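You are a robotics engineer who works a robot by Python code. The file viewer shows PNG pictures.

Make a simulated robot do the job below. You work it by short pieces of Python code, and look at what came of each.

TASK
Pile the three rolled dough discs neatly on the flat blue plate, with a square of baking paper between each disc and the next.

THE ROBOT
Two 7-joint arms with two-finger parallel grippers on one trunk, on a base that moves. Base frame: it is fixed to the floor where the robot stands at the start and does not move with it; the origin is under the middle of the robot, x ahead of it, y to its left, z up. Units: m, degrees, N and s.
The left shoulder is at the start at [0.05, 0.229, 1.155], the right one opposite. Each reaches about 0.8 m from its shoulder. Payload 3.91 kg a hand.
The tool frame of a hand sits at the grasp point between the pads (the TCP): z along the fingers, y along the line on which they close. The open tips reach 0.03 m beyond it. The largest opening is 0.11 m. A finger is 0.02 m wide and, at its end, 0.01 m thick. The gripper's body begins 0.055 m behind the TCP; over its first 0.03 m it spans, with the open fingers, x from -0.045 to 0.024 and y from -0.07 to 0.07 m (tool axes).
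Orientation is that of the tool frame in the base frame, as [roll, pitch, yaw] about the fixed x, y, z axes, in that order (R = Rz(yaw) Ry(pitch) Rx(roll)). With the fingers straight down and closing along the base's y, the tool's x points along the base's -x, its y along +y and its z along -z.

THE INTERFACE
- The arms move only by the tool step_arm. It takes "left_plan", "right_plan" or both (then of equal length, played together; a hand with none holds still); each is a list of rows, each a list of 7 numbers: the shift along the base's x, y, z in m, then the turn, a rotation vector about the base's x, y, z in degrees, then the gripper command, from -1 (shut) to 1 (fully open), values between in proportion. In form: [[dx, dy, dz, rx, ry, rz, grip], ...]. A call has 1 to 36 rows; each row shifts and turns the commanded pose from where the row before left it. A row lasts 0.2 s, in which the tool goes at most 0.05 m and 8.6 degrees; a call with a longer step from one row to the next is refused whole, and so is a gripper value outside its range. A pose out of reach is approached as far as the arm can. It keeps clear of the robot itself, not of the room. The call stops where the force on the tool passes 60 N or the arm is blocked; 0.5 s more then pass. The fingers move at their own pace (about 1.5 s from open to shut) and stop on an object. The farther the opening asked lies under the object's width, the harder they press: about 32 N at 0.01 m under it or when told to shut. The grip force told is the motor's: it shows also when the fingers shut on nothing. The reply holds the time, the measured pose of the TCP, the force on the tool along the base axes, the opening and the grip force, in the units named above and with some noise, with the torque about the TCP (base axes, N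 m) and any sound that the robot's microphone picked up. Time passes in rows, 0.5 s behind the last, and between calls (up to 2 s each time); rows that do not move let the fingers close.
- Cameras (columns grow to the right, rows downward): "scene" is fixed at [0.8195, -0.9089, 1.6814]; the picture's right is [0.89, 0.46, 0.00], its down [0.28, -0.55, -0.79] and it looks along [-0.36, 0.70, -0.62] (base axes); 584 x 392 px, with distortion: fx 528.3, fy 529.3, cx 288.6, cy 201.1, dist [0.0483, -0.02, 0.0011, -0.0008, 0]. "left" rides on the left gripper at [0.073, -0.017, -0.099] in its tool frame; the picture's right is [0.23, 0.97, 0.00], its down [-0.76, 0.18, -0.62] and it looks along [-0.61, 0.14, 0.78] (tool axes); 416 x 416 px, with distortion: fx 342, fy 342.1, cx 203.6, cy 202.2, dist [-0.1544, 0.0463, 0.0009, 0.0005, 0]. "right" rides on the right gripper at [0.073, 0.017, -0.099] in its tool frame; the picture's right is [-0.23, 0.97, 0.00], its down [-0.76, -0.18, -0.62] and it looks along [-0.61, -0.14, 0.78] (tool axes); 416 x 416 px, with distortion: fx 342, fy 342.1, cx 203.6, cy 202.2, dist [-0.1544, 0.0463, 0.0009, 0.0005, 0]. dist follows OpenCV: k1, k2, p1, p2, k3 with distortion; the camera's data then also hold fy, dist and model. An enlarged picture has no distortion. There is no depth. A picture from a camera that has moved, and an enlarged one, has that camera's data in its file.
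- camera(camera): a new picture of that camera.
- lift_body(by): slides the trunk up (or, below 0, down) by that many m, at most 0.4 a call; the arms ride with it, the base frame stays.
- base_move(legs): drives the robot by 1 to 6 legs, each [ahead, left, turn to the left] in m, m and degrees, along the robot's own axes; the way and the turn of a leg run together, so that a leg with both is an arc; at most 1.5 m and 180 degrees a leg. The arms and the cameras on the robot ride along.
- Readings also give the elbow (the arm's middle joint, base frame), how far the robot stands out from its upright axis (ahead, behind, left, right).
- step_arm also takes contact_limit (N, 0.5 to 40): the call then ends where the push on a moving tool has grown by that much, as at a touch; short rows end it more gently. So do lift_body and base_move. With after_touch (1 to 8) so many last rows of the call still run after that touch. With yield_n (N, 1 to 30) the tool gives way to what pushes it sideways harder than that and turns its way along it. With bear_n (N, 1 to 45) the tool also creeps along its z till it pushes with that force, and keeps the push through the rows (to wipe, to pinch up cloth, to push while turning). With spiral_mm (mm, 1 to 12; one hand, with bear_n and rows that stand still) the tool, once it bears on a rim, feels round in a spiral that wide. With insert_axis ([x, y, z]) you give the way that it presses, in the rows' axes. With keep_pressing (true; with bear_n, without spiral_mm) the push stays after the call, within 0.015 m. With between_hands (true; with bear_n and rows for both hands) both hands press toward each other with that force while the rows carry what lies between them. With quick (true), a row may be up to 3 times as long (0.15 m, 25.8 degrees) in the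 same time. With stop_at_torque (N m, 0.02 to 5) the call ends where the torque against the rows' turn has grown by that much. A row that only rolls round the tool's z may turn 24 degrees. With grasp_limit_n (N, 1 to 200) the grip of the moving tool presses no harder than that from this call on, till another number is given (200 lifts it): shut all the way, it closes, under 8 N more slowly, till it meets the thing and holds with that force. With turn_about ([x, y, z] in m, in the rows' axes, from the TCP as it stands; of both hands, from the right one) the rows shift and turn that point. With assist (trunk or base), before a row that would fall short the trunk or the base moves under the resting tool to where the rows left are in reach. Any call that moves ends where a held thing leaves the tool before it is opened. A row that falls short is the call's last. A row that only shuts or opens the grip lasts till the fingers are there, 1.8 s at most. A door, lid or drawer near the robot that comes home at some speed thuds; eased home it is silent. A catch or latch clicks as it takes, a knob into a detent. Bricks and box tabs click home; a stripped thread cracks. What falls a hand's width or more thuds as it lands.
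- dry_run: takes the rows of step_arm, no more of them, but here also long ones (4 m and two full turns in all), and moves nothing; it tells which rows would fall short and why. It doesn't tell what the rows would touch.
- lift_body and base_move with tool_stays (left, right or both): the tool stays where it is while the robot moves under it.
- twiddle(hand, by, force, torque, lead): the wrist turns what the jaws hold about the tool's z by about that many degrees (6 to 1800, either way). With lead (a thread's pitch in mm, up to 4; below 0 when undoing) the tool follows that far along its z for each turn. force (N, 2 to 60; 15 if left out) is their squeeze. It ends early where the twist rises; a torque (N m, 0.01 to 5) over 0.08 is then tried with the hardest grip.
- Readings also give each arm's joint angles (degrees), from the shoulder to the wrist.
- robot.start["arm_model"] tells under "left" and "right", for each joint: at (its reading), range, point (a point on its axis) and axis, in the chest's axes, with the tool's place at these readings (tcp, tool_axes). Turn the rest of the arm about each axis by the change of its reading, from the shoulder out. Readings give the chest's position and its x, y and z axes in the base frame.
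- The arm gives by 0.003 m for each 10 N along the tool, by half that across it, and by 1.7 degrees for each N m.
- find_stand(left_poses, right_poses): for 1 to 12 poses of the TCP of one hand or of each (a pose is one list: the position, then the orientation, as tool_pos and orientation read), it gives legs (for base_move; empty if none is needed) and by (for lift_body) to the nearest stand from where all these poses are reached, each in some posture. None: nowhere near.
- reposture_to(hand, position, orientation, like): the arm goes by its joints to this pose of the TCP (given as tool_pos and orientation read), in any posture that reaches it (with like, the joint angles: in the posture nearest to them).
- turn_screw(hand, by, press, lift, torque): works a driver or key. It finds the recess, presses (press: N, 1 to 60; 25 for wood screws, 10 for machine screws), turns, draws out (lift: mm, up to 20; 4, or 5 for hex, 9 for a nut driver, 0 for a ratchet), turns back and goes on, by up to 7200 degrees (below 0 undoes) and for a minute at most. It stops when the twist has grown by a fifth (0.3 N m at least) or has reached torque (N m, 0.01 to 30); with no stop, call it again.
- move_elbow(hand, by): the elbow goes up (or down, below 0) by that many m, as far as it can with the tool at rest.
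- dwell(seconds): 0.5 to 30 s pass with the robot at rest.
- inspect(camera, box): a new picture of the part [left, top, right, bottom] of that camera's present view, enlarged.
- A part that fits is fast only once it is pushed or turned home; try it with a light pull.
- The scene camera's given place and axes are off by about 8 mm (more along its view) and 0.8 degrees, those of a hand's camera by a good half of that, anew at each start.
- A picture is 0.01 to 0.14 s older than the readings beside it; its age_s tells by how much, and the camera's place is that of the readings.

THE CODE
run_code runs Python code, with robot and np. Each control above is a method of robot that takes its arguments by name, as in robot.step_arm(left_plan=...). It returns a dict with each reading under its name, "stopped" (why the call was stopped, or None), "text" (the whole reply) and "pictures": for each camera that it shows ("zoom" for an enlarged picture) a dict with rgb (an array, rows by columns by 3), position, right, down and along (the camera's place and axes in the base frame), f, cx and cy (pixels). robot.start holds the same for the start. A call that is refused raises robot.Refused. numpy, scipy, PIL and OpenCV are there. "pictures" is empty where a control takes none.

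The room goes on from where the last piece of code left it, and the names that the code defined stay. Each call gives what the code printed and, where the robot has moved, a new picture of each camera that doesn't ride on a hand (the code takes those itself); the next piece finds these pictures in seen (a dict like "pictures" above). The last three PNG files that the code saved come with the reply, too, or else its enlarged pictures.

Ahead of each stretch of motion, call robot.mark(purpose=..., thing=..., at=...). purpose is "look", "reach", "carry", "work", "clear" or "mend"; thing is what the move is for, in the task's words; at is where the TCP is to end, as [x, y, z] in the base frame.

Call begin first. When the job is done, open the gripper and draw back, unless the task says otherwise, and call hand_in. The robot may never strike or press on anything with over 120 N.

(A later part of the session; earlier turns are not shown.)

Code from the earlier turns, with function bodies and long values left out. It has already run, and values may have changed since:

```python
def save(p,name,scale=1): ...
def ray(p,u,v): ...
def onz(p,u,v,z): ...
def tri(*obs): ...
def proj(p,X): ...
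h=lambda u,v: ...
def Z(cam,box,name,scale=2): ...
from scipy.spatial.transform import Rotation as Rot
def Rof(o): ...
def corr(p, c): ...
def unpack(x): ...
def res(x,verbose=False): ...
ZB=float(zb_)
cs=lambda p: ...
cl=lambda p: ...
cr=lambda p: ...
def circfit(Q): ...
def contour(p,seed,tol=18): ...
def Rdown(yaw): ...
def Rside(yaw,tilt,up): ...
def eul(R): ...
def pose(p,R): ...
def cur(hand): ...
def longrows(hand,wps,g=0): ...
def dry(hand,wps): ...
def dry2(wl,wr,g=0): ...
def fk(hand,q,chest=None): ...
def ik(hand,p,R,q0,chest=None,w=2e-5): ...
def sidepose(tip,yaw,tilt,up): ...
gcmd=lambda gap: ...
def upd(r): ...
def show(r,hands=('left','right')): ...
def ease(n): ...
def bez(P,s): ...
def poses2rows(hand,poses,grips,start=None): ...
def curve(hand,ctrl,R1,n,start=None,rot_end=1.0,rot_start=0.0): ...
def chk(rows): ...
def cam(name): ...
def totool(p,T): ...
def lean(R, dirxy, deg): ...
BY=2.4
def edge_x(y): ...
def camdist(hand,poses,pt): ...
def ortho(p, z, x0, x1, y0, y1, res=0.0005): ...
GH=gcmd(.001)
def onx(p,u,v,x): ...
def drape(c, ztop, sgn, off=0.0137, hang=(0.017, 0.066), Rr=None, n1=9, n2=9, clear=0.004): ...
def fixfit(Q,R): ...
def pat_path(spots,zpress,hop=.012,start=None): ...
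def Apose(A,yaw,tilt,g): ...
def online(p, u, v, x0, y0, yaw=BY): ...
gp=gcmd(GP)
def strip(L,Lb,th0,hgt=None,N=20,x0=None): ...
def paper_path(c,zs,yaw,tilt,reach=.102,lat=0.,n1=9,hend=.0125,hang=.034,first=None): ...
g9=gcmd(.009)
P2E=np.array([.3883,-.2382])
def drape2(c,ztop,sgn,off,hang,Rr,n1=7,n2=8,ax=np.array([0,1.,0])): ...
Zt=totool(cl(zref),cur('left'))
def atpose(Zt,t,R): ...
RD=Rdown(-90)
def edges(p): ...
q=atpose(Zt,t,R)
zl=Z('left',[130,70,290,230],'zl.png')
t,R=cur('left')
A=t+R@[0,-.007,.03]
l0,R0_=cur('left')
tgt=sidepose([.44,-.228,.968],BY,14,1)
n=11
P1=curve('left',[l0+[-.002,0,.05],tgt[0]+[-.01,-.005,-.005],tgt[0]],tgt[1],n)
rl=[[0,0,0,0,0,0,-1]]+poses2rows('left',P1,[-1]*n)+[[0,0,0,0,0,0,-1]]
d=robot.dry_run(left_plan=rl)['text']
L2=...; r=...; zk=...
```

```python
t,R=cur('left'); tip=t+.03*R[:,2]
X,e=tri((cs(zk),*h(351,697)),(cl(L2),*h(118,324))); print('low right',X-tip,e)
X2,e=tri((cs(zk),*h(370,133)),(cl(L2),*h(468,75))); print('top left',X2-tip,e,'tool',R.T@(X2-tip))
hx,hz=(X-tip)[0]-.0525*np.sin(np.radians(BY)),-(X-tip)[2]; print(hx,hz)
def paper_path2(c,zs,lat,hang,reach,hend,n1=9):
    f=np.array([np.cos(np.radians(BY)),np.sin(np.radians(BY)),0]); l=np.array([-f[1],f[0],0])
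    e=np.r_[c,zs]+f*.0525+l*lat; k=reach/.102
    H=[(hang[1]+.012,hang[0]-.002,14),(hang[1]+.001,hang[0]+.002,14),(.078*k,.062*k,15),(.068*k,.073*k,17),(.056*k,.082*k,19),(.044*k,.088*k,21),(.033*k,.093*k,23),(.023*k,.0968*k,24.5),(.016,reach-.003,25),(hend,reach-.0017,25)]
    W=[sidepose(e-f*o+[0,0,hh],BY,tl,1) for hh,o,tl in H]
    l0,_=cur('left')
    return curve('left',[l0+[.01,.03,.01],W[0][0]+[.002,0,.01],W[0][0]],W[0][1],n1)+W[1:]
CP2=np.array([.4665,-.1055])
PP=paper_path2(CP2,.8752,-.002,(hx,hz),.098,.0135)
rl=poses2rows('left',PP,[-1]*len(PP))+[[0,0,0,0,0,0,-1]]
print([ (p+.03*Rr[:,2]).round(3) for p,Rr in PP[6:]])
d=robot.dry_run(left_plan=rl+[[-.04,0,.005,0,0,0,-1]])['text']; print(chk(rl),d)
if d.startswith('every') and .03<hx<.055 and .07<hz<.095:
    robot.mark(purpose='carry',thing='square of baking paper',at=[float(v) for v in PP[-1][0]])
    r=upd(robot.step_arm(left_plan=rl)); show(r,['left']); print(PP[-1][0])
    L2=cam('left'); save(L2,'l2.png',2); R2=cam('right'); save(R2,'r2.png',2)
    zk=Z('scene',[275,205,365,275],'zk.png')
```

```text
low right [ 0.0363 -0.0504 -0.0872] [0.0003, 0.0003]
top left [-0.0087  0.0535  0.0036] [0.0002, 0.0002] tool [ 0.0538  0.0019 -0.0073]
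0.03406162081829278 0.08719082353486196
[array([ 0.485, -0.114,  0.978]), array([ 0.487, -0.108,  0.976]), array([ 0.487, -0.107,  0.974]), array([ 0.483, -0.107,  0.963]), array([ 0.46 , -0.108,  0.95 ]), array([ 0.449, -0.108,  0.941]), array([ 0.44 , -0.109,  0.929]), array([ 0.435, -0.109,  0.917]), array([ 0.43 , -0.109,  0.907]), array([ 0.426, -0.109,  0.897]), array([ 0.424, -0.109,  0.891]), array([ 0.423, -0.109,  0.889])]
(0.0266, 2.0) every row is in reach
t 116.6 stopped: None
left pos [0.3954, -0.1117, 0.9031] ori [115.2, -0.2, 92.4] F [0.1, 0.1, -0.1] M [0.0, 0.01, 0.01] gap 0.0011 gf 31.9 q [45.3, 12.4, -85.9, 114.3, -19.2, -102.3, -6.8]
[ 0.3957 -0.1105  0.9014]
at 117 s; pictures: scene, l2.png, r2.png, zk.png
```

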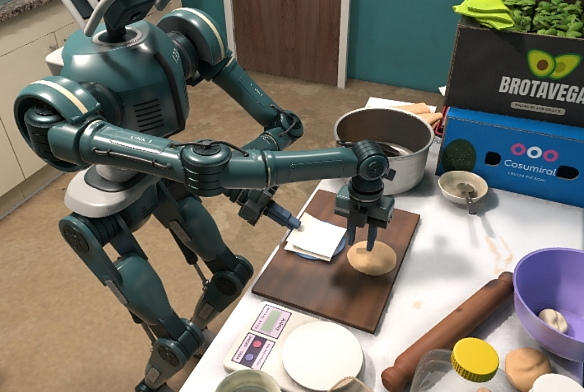

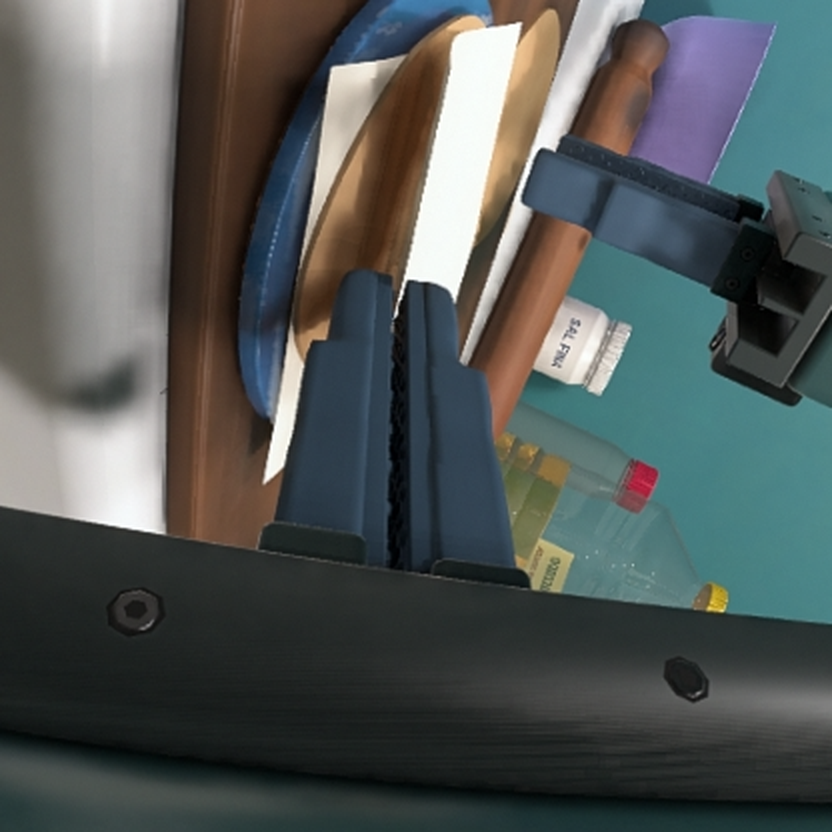

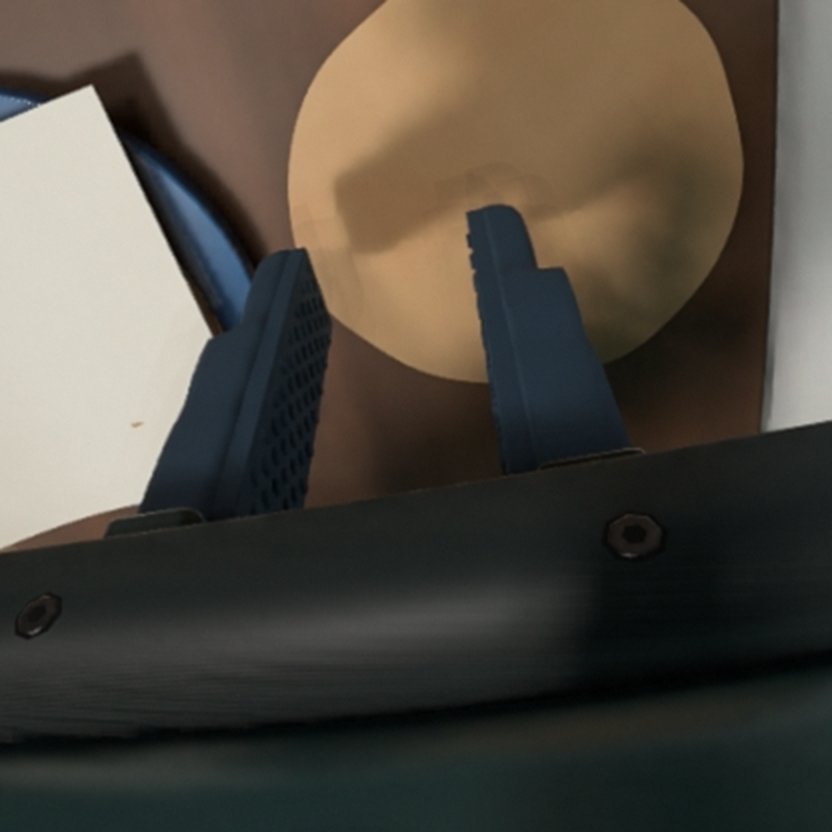

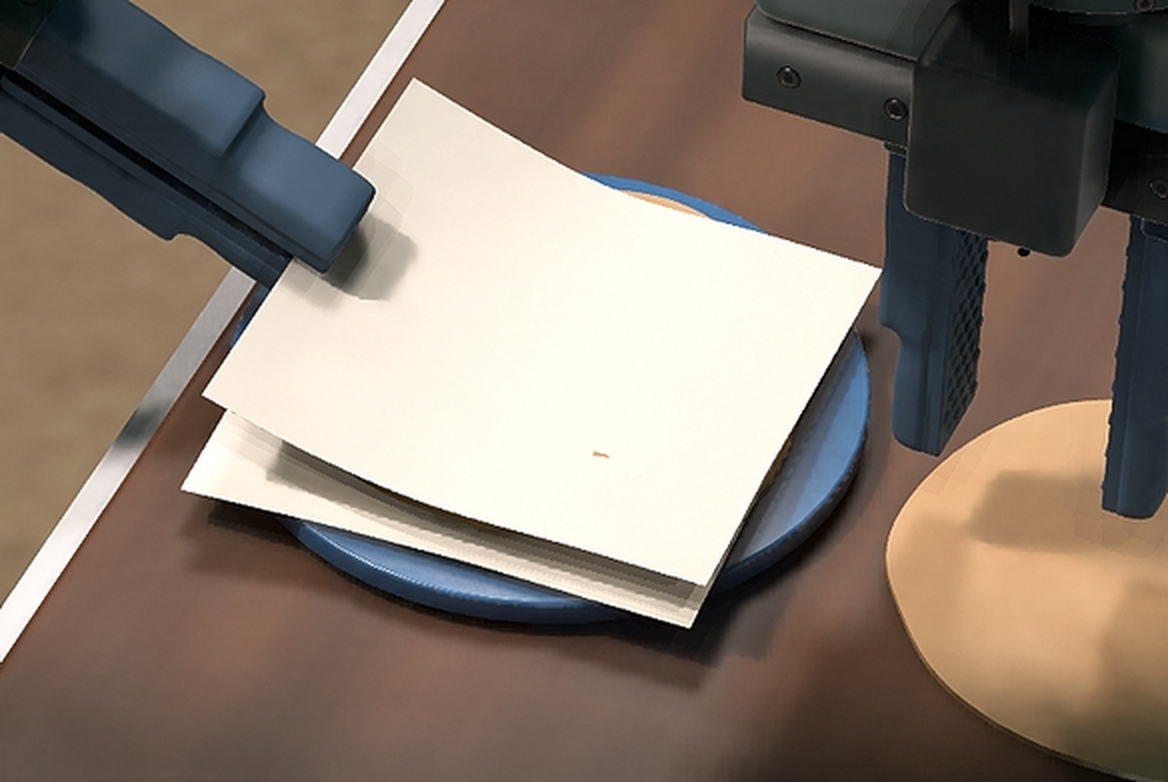

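```python
fl,e=tri((cs(zk),*h(882,269)),(cl(L2),*h(520,23)),(cr(R2),*h(93,86))); print('far left',fl,e)
nl,e=tri((cs(zk),*h(414,78)),(cl(L2),*h(455,35))); print('near left',nl,e)
for z in (.876,.878,.880): print(z,'far left',onz(cs(zk),*h(882,269),z),'far right',onz(cs(zk),*h(706,586),z))
for z in (.890,.892,.894): print(z,'near left',onz(cs(zk),*h(414,78),z),'near right',onz(cs(zk),*h(202,396),z))
print('dough left edge',[onz(cs(zk),*h(*q),.8755) for q in [(620,190),(670,198),(705,213)]],'paper edge',[onz(cs(zk),*h(*q),.876) for q in [(620,192),(660,204),(705,217)]])
print('speck',tri((cs(zk),*h(600,454)),(cr(R2),*h(138,425))))
```

```text
far left [ 0.5159 -0.0511  0.8729] [0.0014, 0.0016, 0.0014]
near left [ 0.4123 -0.0523  0.8894] [0.0009, 0.0009]
0.876 far left [ 0.5159 -0.0527  0.876 ] far right [ 0.5195 -0.1514  0.876 ]
0.878 far left [ 0.5166 -0.0549  0.878 ] far right [ 0.5203 -0.1533  0.878 ]
0.88 far left [ 0.5174 -0.0571  0.88  ] far right [ 0.521  -0.1552  0.88  ]
0.89 near left [ 0.4127 -0.0543  0.89  ] near right [ 0.4169 -0.1591  0.89  ]
0.892 near left [ 0.4137 -0.0565  0.892 ] near right [ 0.4179 -0.161   0.892 ]
0.894 near left [ 0.4147 -0.0587  0.894 ] near right [ 0.419  -0.1629  0.894 ]
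dough left edge [array([ 0.4585, -0.0527,  0.8755]), array([ 0.4687, -0.0506,  0.8755]), array([ 0.477 , -0.0518,  0.8755])] paper edge [array([ 0.459 , -0.0538,  0.876 ]), array([ 0.4678, -0.0537,  0.876 ]), array([ 0.4777, -0.0535,  0.876 ])]
speck (array([ 0.4892, -0.1305,  0.879 ]), [0.0011, 0.0011])
at 117 s; pictures: none, as the robot has not moved
```

```python
rl=[[0,.002,0,0,0,0,-1],[0,0,0,0,0,0,g9],[-.006,0,.0005,0,0,0,g9],[-.012,0,0,0,0,0,g9],[-.018,.004,0,0,0,0,g9],[-.016,.012,.003,0,0,0,gcmd(.06)],[-.008,.010,.004,0,0,0,gcmd(.06)]]
t,_=cur('left')
print(robot.dry_run(left_plan=rl)['text'])
robot.mark(purpose='clear',thing='square of baking paper',at=[float(v) for v in t+np.array(rl)[:,:3].sum(0)])
r=upd(robot.step_arm(left_plan=rl)); show(r,['left'])
L2=cam('left'); save(L2,'l2.png',2); R2=cam('right'); save(R2,'r2.png',2)
zk=Z('scene',[275,205,365,275],'zk.png')
```

```text
every row is in reach
t 118.8 stopped: None
left pos [0.3353, -0.0821, 0.9109] ori [115.3, -0.1, 92.2] F [0.5, 0.5, 0.0] M [0.0, -0.03, 0.03] gap 0.0602 gf 0.1 q [39.4, 16.3, -88.4, 126.9, -26.6, -109.9, -9.6]
at 119 s; pictures: scene, l2.png, r2.png, zk.png
```

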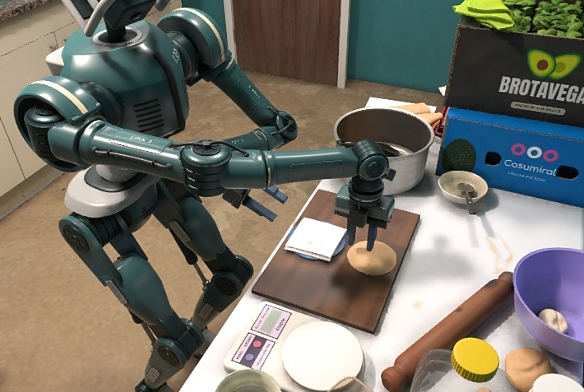

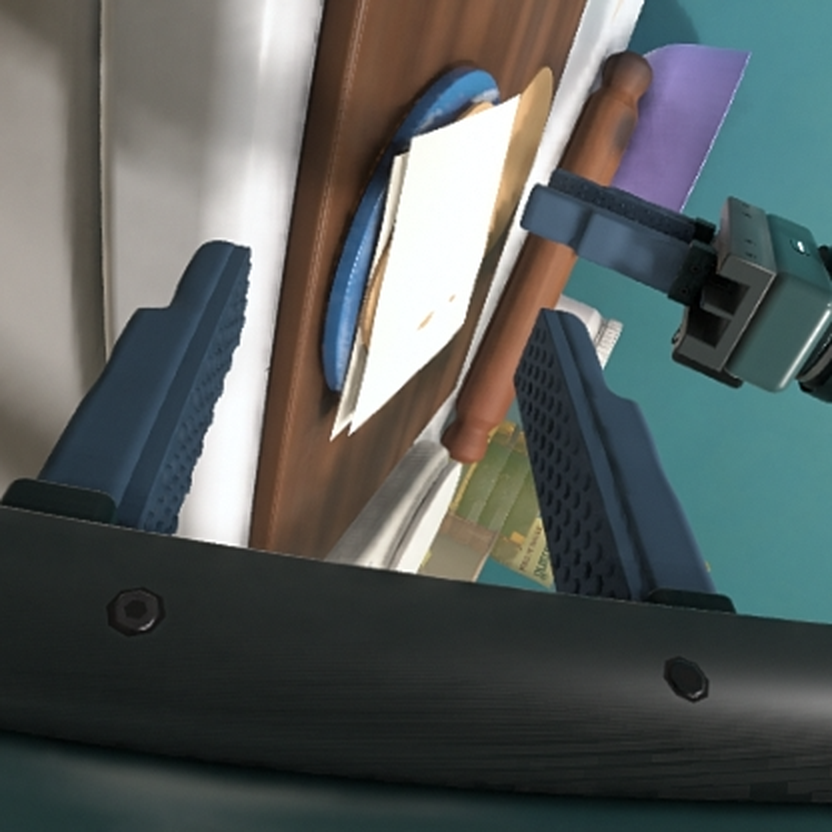

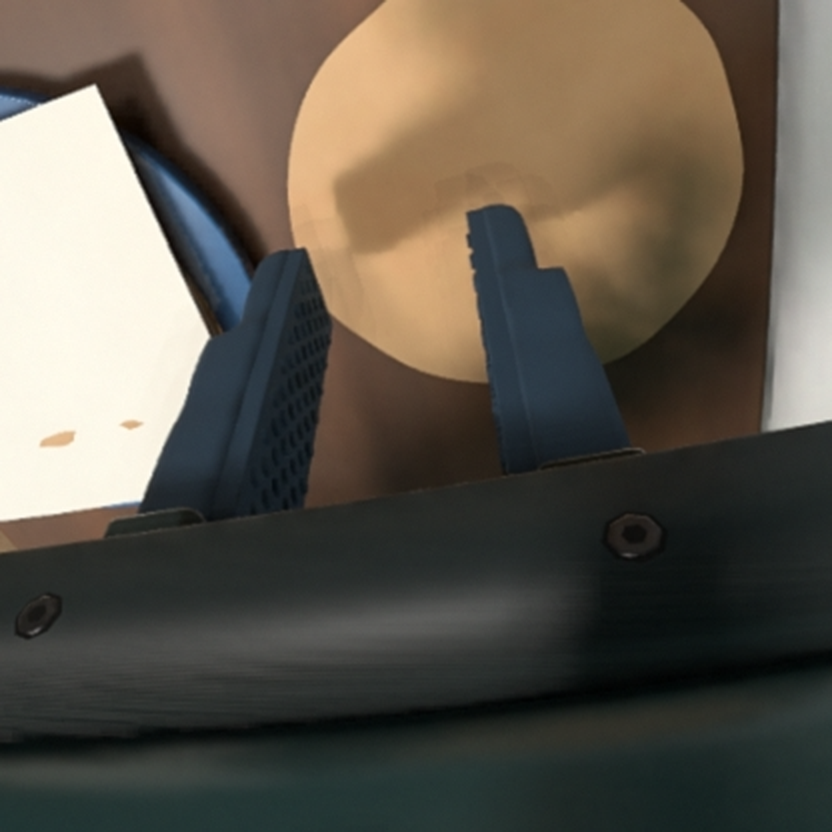

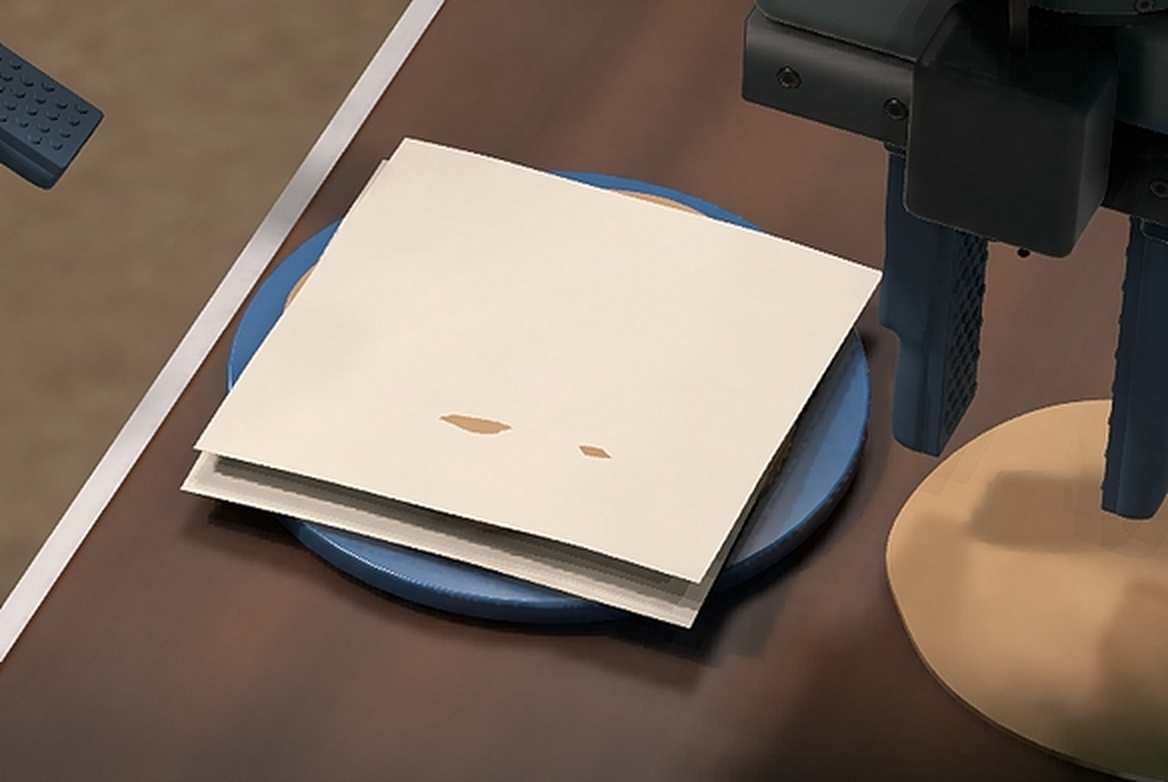

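```python
Q=np.array([onz(cr(R2),*h(*q),ZB+.002) for q in [(385,0),(320,68),(292,140),(288,200),(300,250),(335,318),(400,362),(485,382),(610,360),(690,290),(735,215),(743,160),(725,75),(680,0)]]); print(Q[:,:2]); c2,rad,_=circfit(Q); print(c2,rad)
xe=Q[:,0].min(); print('near edge',xe)
G0=.032; g0=gcmd(G0)
pR=np.array([xe+.011+G0/2,c2[1],ZB+.03+.003]); t,_=cur('right'); n=5
rr=poses2rows('right',curve('right',[pR+[0,0,.012],pR],RD,n),[g0]*n)
robot.mark(purpose='reach',thing='rolled dough disc',at=[float(v) for v in pR])
r=upd(robot.step_arm(right_plan=rr,grasp_limit_n=200)); show(r,['right']); print(pR)
t,_=cur('right'); dxy=np.clip(pR[:2]-t[:2],-.002,.002)
robot.mark(purpose='work',thing='rolled dough disc',at=[float(pR[0]),float(pR[1]),.893])
rr=[[float(dxy[0])*.5,float(dxy[1])*.5,-.002,0,0,0,g0]]+[[0,0,0,0,0,0,g0]]*4+[[0,0,0,0,0,0,GH]]
r=upd(robot.step_arm(right_plan=rr,bear_n=5.5)); show(r,['right'])
R2=cam('right'); save(R2,'r2.png',2)
zk=Z('scene',[335,225,415,290],'zk.png')
```

```text
[[ 0.5762 -0.0522]
 [ 0.5602 -0.0618]
 [ 0.55   -0.0749]
 [ 0.5448 -0.0879]
 [ 0.5435 -0.1005]
 [ 0.5463 -0.1206]
 [ 0.5592 -0.1376]
 [ 0.5801 -0.1492]
 [ 0.6141 -0.1492]
 [ 0.6353 -0.1317]
 [ 0.6459 -0.1131]
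 [ 0.6472 -0.0997]
 [ 0.6426 -0.08  ]
 [ 0.6333 -0.0636]]
[ 0.5952 -0.1001] 0.051940201350707434
near edge 0.5435495676627533
t 120.1 stopped: None
right pos [0.5721, -0.0989, 0.8949] ori [-179.9, 0.0, 90.1] F [-0.6, -0.1, 0.1] M [0.0, 0.03, 0.0] gap 0.0314 gf 0.1 q [83.7, -8.1, -92.7, 28.9, -91.4, 83.7, -52.9]
[ 0.5705 -0.1001  0.8955]
t 126.3 stopped: None
right pos [0.5709, -0.1009, 0.8944] ori [179.7, -0.1, 90.1] F [0.3, -0.3, 5.6] M [-0.03, 0.04, 0.04] gap 0.0032 gf 9.6 q [83.5, -7.0, -92.9, 31.1, -91.7, 83.2, -51.8]
at 126 s; pictures: scene, r2.png, zk.png
```

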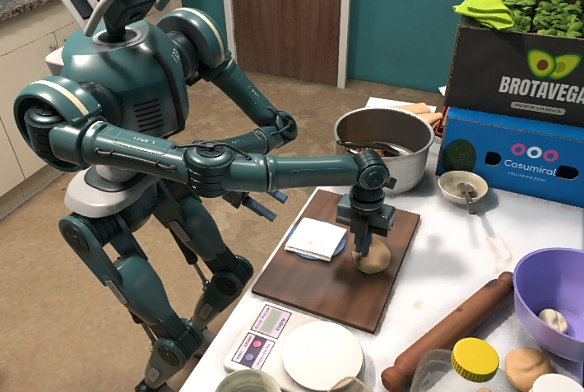

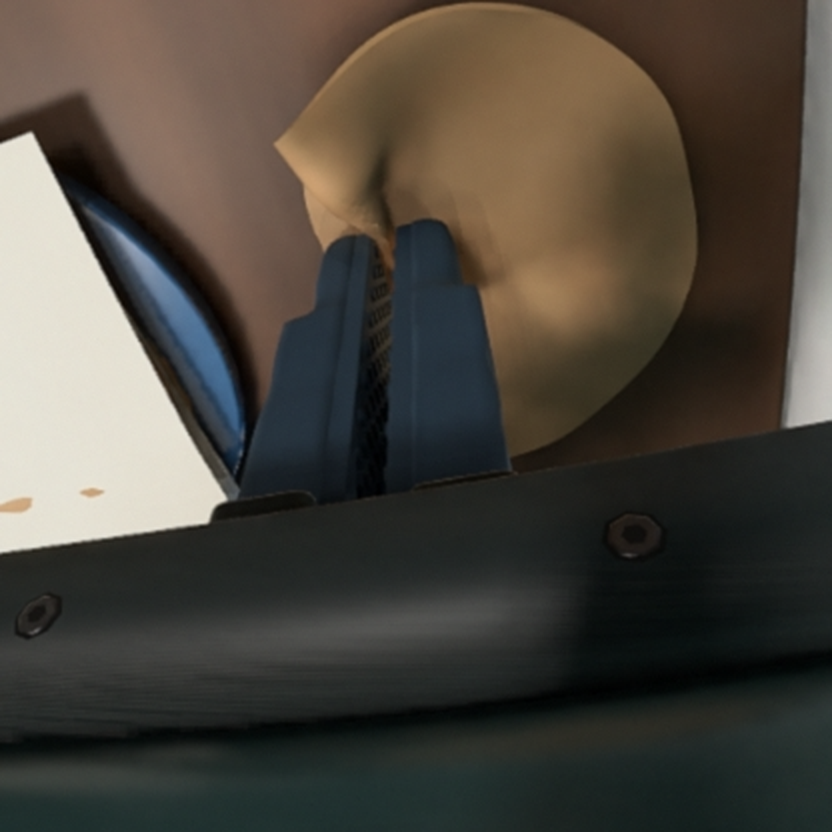

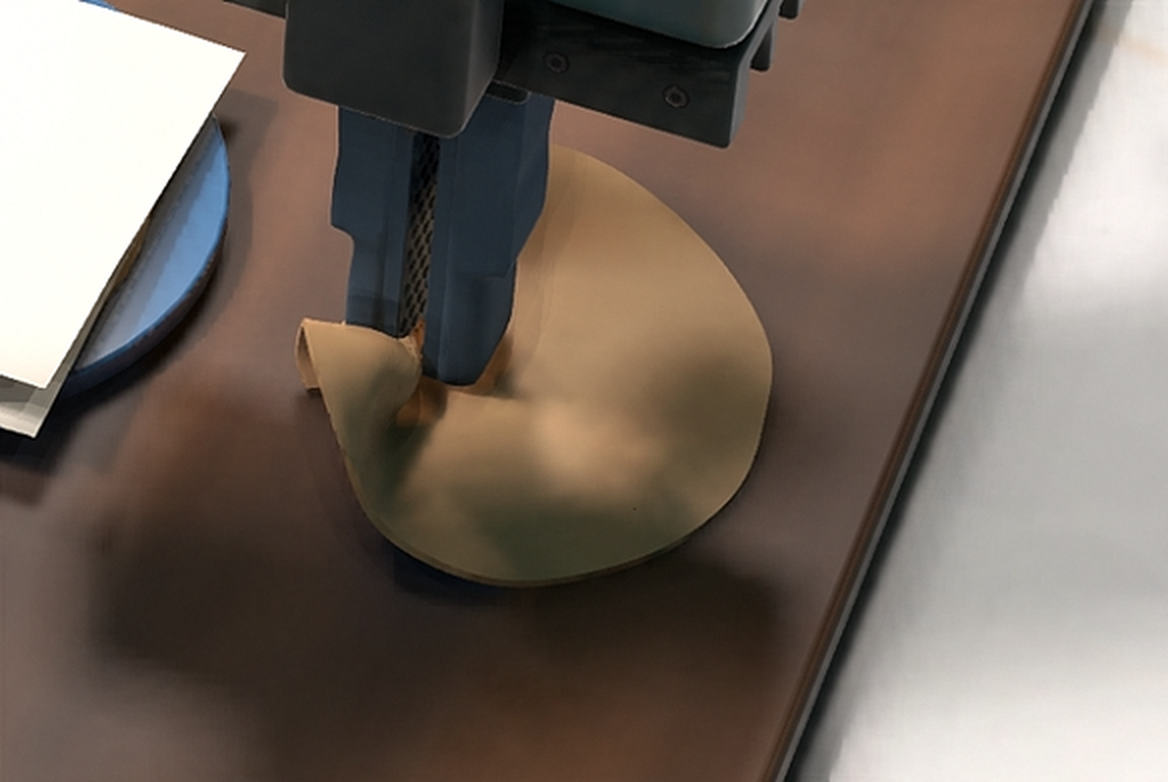

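```python
t,_=cur('right')
Q0=np.array([onz(cr(R2),*h(*q),ZB+.002) for q in [(560,14),(625,55),(675,120),(697,230),(680,305),(630,385),(570,432),(515,456)]]); cc,e=fixfit(Q0,.052); print('centre when pinched',cc-t[:2],e, Q0[:,0].max()-t[0]); OFF3=cc-t[:2]
pR=np.array([.558,-.102,ZB+.03+.092]); n=8
rr=[[0,0,0,0,0,0,GH]]+poses2rows('right',curve('right',[t+[0,0,.06],pR],RD,n),[GH]*n)
print(robot.dry_run(right_plan=rr)['text'])
robot.mark(purpose='carry',thing='rolled dough disc',at=[.45,-.105,.908])
r=upd(robot.step_arm(right_plan=rr,grasp_limit_n=14)); show(r,['right'])
R2=cam('right'); save(R2,'r2.png',2); L2=cam('left'); save(L2,'l2.png',2)
zk=Z('scene',[320,195,420,280],'zk.png')
```

```text
centre when pinched [ 0.0111 -0.0005] [ 0.0012  0.001   0.0003 -0.0009 -0.0012 -0.0003  0.0008  0.0017] 0.06219446723437372
every row is in reach
t 128.6 stopped: None
right pos [0.5576, -0.1003, 0.9813] ori [180.0, 0.2, 90.2] F [-1.3, -0.1, 0.1] M [-0.02, 0.0, 0.01] gap 0.003 gf 13.7 q [91.9, -2.1, -90.1, 42.3, -88.7, 91.4, -45.7]
at 129 s; pictures: scene, r2.png, l2.png, zk.png
```

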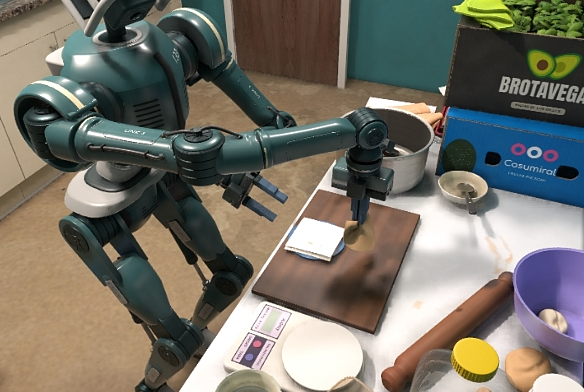

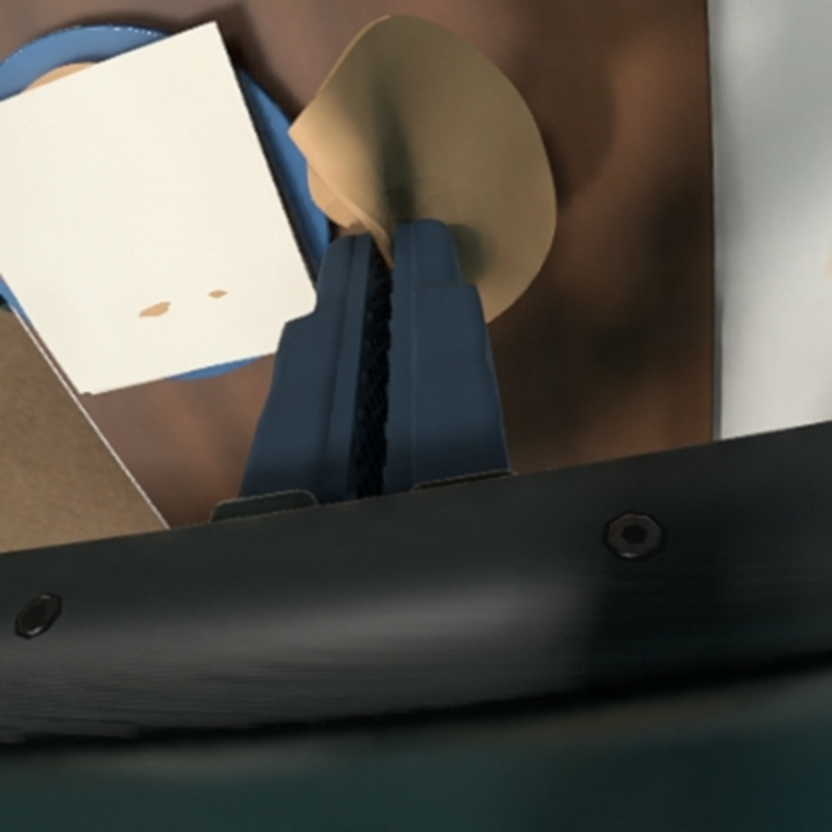

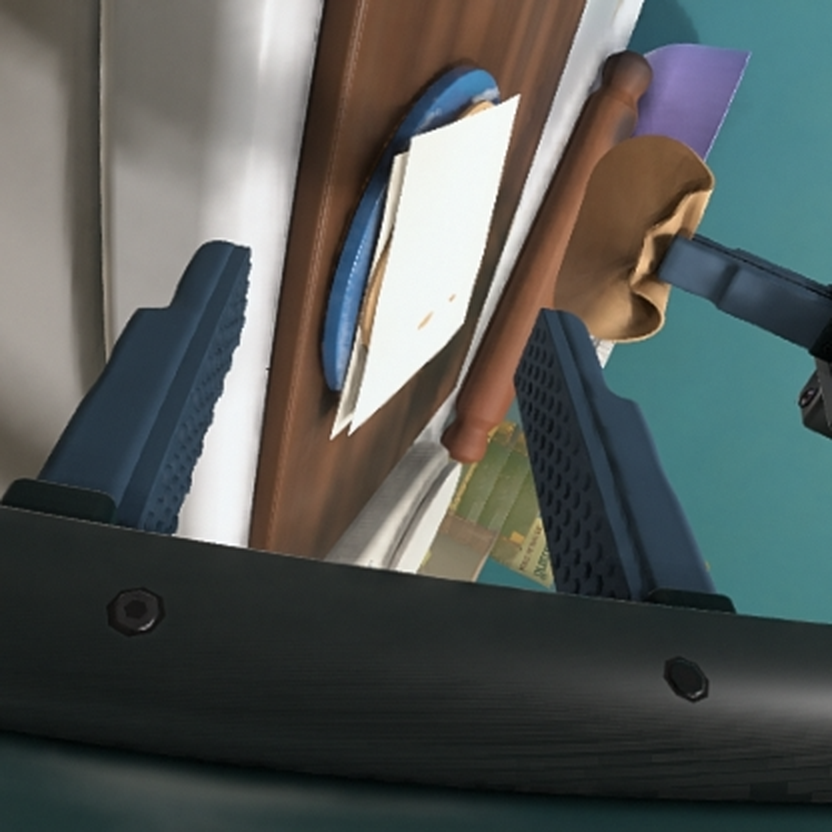

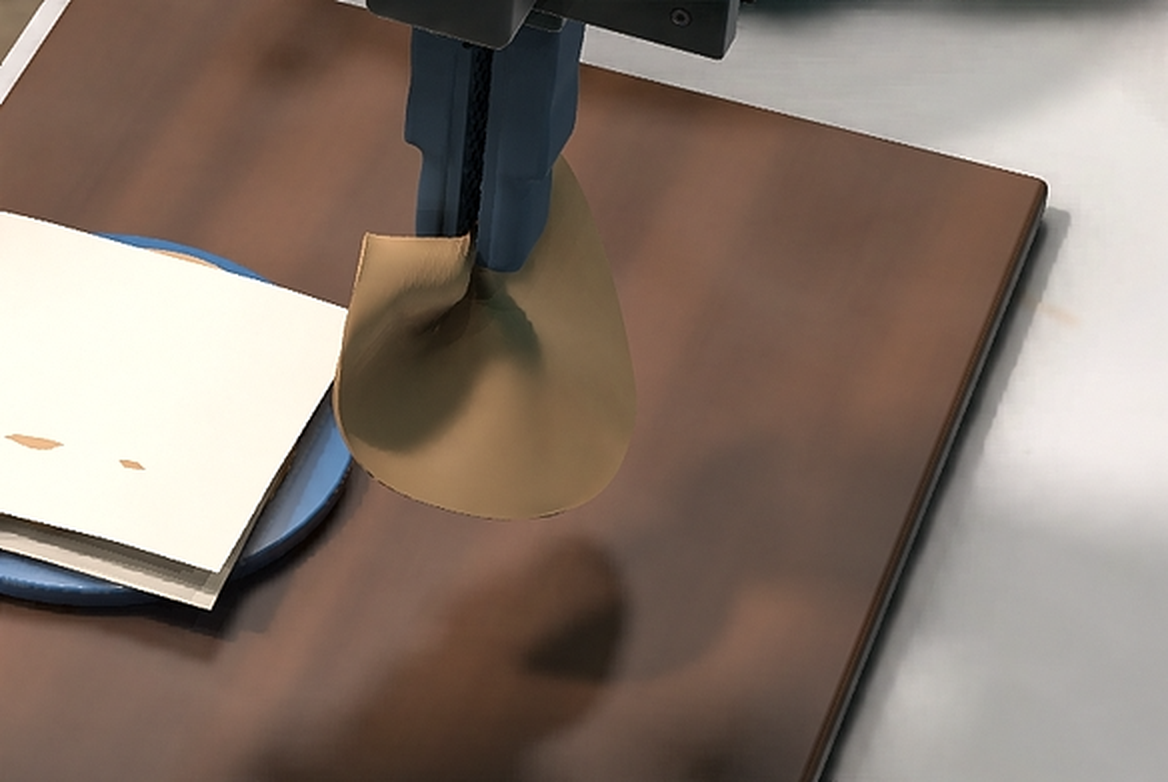

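```python
t,_=cur('right'); tip=t-[0,0,.03]
def ony(p,u,v,y):
    o,d=ray(p,u,v); return o+d*(y-o[1])/d[1]
for q in [(637,400),(632,440),(615,480),(590,503)]: X=ony(cs(zk),*h(*q),t[1])-tip; print('scene',q,X,round(np.linalg.norm(X),4))
for q in [(556,205),(550,250),(530,285),(505,310)]: X=ony(cr(R2),*h(*q),t[1])-tip; print('right',q,X,round(np.linalg.norm(X),4))
for q in [(600,165),(585,195),(575,225),(562,265)]: X=ony(cl(L2),*h(*q),t[1])-tip; print('left',q,X,round(np.linalg.norm(X),4))
zl=Z('left',[260,60,380,180],'zl.png')
```

```text
scene (637, 400) [ 0.0395 -0.     -0.0323] 0.051
scene (632, 440) [ 0.0394 -0.     -0.0446] 0.0595
scene (615, 480) [ 0.0366 -0.     -0.0582] 0.0687
scene (590, 503) [ 0.0314 -0.     -0.0676] 0.0745
right (556, 205) [ 0.037   0.     -0.0179] 0.0411
right (550, 250) [0.0322 0.     0.0025] 0.0323
right (530, 285) [0.0265 0.     0.0146] 0.0302
right (505, 310) [0.021  0.     0.0215] 0.0301
left (600, 165) [ 0.129   0.     -0.0536] 0.1397
left (585, 195) [ 0.044   0.     -0.0471] 0.0644
left (575, 225) [-0.0131  0.     -0.0407] 0.0428
left (562, 265) [-0.068   0.     -0.0344] 0.0762
at 129 s; pictures: zl.png
```

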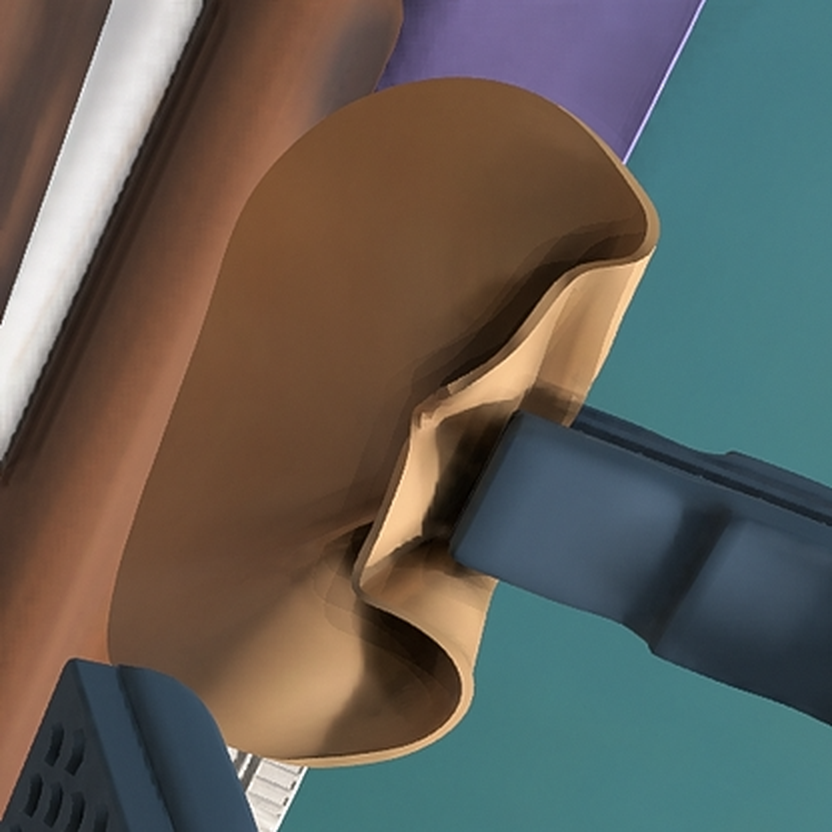

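```python
C=np.array([.4655,-.1040,.8762+.03]); off=.0146
a=C+[.0535-.039,0,.047+.005]; b=C+[-off-.0005,0,.016]; e=C+[-off+.0003,0,.006]
r0,_=cur('right')
P1=curve('right',[[.52,C[1],r0[2]+.002],a+[.008,0,.012],a],RD,8)
P2=curve('right',[(a+b)/2+[-.003,0,.002],b],RD,6,start=P1[-1])
PP=P1+P2+[((b+e)/2,RD),(e,RD),(e,RD)]
rr=poses2rows('right',PP,[GH]*len(PP))
d=robot.dry_run(right_plan=rr+[[-.015,0,-.004,0,0,0,gcmd(.033)]])['text']; print(chk(rr),d)
if d.startswith('every'):
    robot.mark(purpose='carry',thing='rolled dough disc',at=[float(v) for v in PP[-1][0]])
    r=upd(robot.step_arm(right_plan=rr)); show(r,['right']); print(PP[-1][0])
    R2=cam('right'); save(R2,'r2.png',2)
    zk=Z('scene',[275,205,365,275],'zk.png'); zl=Z('left',[140,30,330,220],'zl.png')
```

```text
(0.0145, 0.04) every row is in reach
t 132.3 stopped: None
right pos [0.4511, -0.1051, 0.9119] ori [-179.4, 0.0, 89.7] F [0.0, 0.1, 0.0] M [0.03, -0.01, 0.0] gap 0.003 gf 13.6 q [85.7, 12.8, -93.5, 81.3, -93.0, 85.1, -20.9]
[ 0.4512 -0.104   0.9122]
at 132 s; pictures: scene, r2.png, zk.png, zl.png
```

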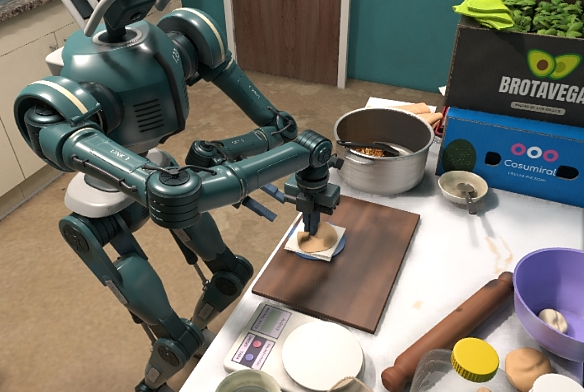

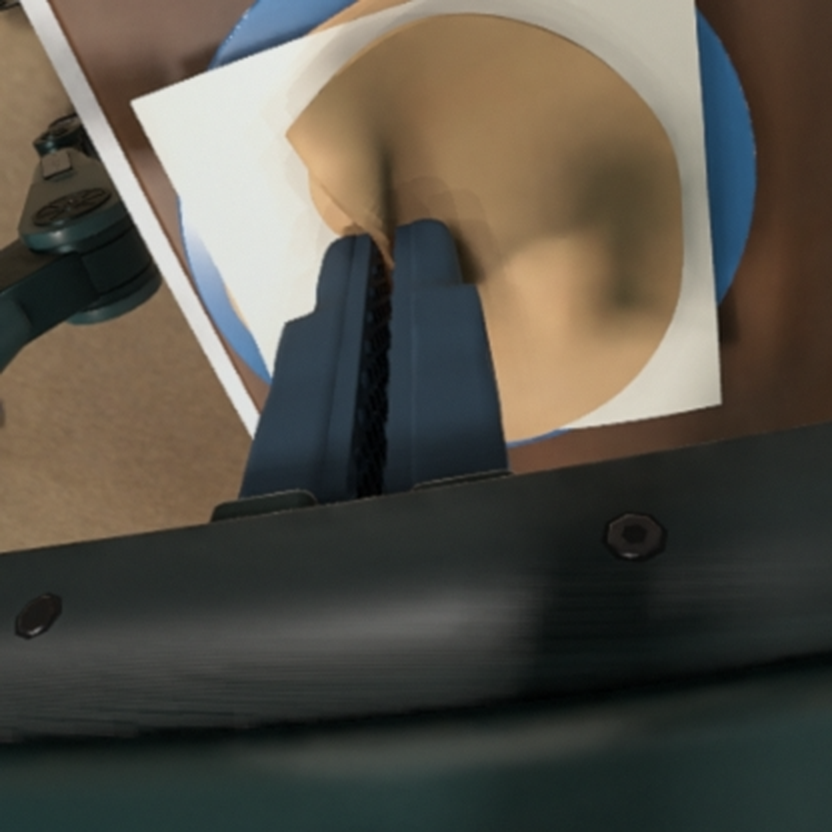

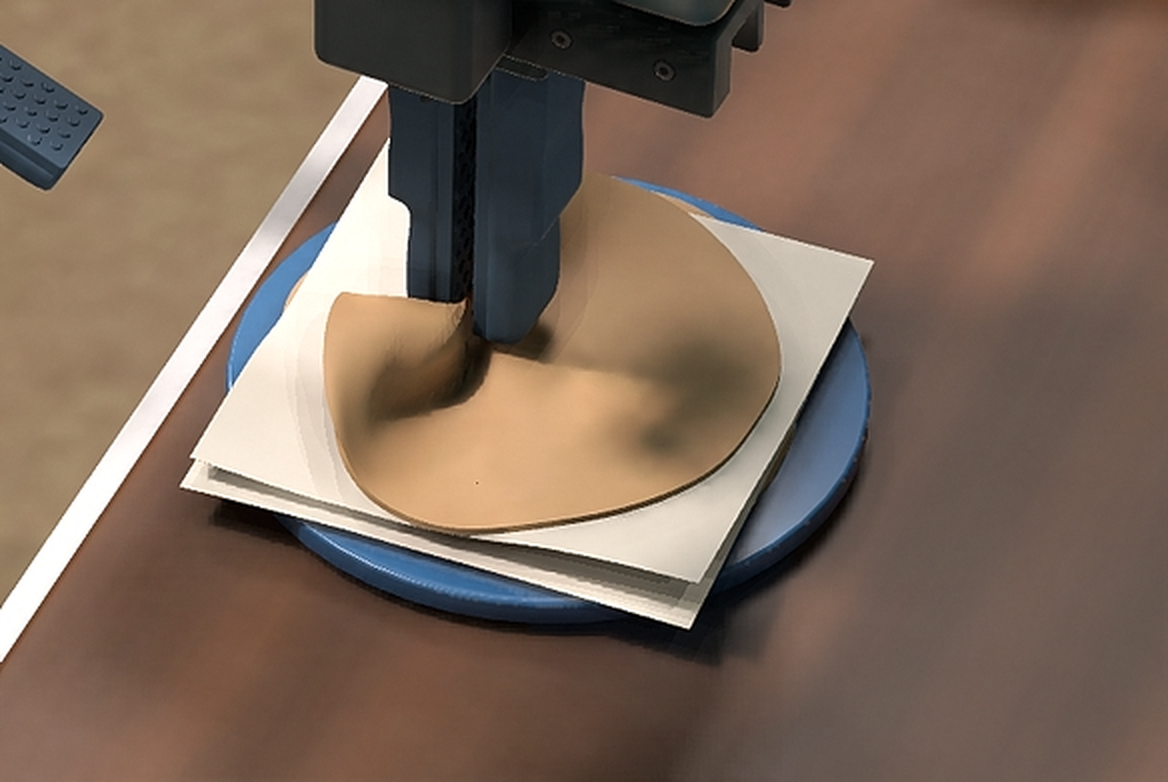

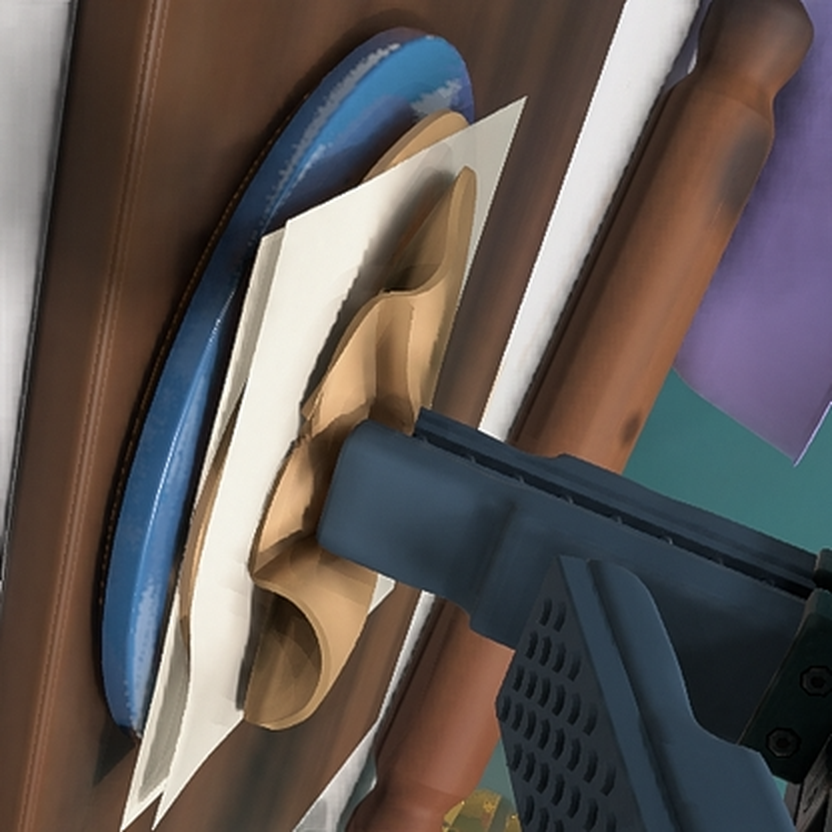

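```python
Q0=np.array([onz(cr(R2),*h(*q),.879) for q in [(400,27),(470,14),(560,38),(640,95),(675,160),(683,250),(670,330),(630,390),(565,428),(510,441)]]); print(Q0[:,:2]); print('disc',fixfit(Q0,.0515))
Pp=np.array([onz(cr(R2),*h(*q),z) for q,z in [((131,103),.8755),((721,403),.879),((696,0),.8755)]]); print('paper R',Pp,(Pp[0]+Pp[1])/2)
print('plate',circfit([onz(cr(R2),*h(*q),.870) for q in [(180,215),(200,290),(268,380),(215,62),(255,2),(755,170),(740,75),(700,8),(722,300),(530,441)]])[:2])
Qs=np.array([onz(cs(zk),*h(*q),.879) for q in [(612,177),(690,212),(750,275),(780,360),(755,425),(690,483),(580,516),(470,529)]]); print(Qs[:,:2],fixfit(Qs,.0515))
```

```text
[[ 0.4645 -0.0588]
 [ 0.4768 -0.0594]
 [ 0.4916 -0.0666]
 [ 0.505  -0.0795]
 [ 0.5112 -0.0934]
 [ 0.5127 -0.1136]
 [ 0.5097 -0.1336]
 [ 0.5    -0.1492]
 [ 0.4833 -0.1579]
 [ 0.4691 -0.1592]]
disc (array([ 0.4632, -0.1099]), array([-0.0004,  0.0008,  0.0002,  0.0002, -0.0008, -0.0019,  0.0007,
        0.0023,  0.0005, -0.0019]))
paper R [[ 0.4108 -0.0594  0.8755]
 [ 0.5228 -0.1585  0.879 ]
 [ 0.517  -0.0654  0.8755]] [ 0.4668 -0.109   0.8772]
plate (array([ 0.4684, -0.1056]), np.float64(0.06333096257095748))
[[ 0.457  -0.0534]
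 [ 0.4756 -0.0566]
 [ 0.4939 -0.0691]
 [ 0.509  -0.0898]
 [ 0.5118 -0.1092]
 [ 0.5069 -0.1297]
 [ 0.4916 -0.1472]
 [ 0.4742 -0.1596]] (array([ 0.4604, -0.1069]), array([ 0.0021,  0.0011, -0.001 , -0.    , -0.0001,  0.0002, -0.0006,
        0.0029]))
at 132 s; pictures: none, as the robot has not moved
```

```python
t,R=cur('right'); rv=Rot.from_matrix(RD@R.T).as_rotvec(degrees=True)
robot.mark(purpose='carry',thing='rolled dough disc',at=[float(t[0]+.005),float(t[1]+.003),.907])
rr=[[.002,.0015,0,*map(float,rv*.5),GH],[.002,.0015,-.001,*map(float,rv*.5),GH],[.0012,.0005,-.002,0,0,0,GH],[0,0,-.0015,0,0,0,GH]]
r=upd(robot.step_arm(right_plan=rr)); show(r,['right'])
robot.mark(purpose='work',thing='rolled dough disc',at=[float(t[0]-.009),float(t[1]+.003),.905])
r=upd(robot.step_arm(right_plan=[[0,0,0,0,0,0,GH]]*5,bear_n=5.5,keep_pressing=True)); show(r,['right'])
R2=cam('right'); save(R2,'r2.png',2)
zk=Z('scene',[275,205,365,275],'zk.png'); zl=Z('left',[140,30,330,220],'zl.png')
```

```text
t 133.4 stopped: None
right pos [0.4565, -0.1013, 0.9085] ori [179.6, 0.0, 90.2] F [-1.0, -0.8, 0.7] M [0.03, 0.0, 0.02] gap 0.003 gf 13.9 q [85.5, 11.9, -93.9, 80.2, -94.0, 84.4, -21.6]
t 134.6 stopped: None
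right pos [0.4566, -0.101, 0.9059] ori [179.6, 0.0, 90.2] F [-1.1, 0.4, 6.6] M [0.02, 0.06, 0.03] gap 0.003 gf 13.0 q [85.2, 11.9, -94.0, 79.9, -94.1, 84.1, -21.7]
at 135 s; pictures: scene, r2.png, zk.png, zl.png
```

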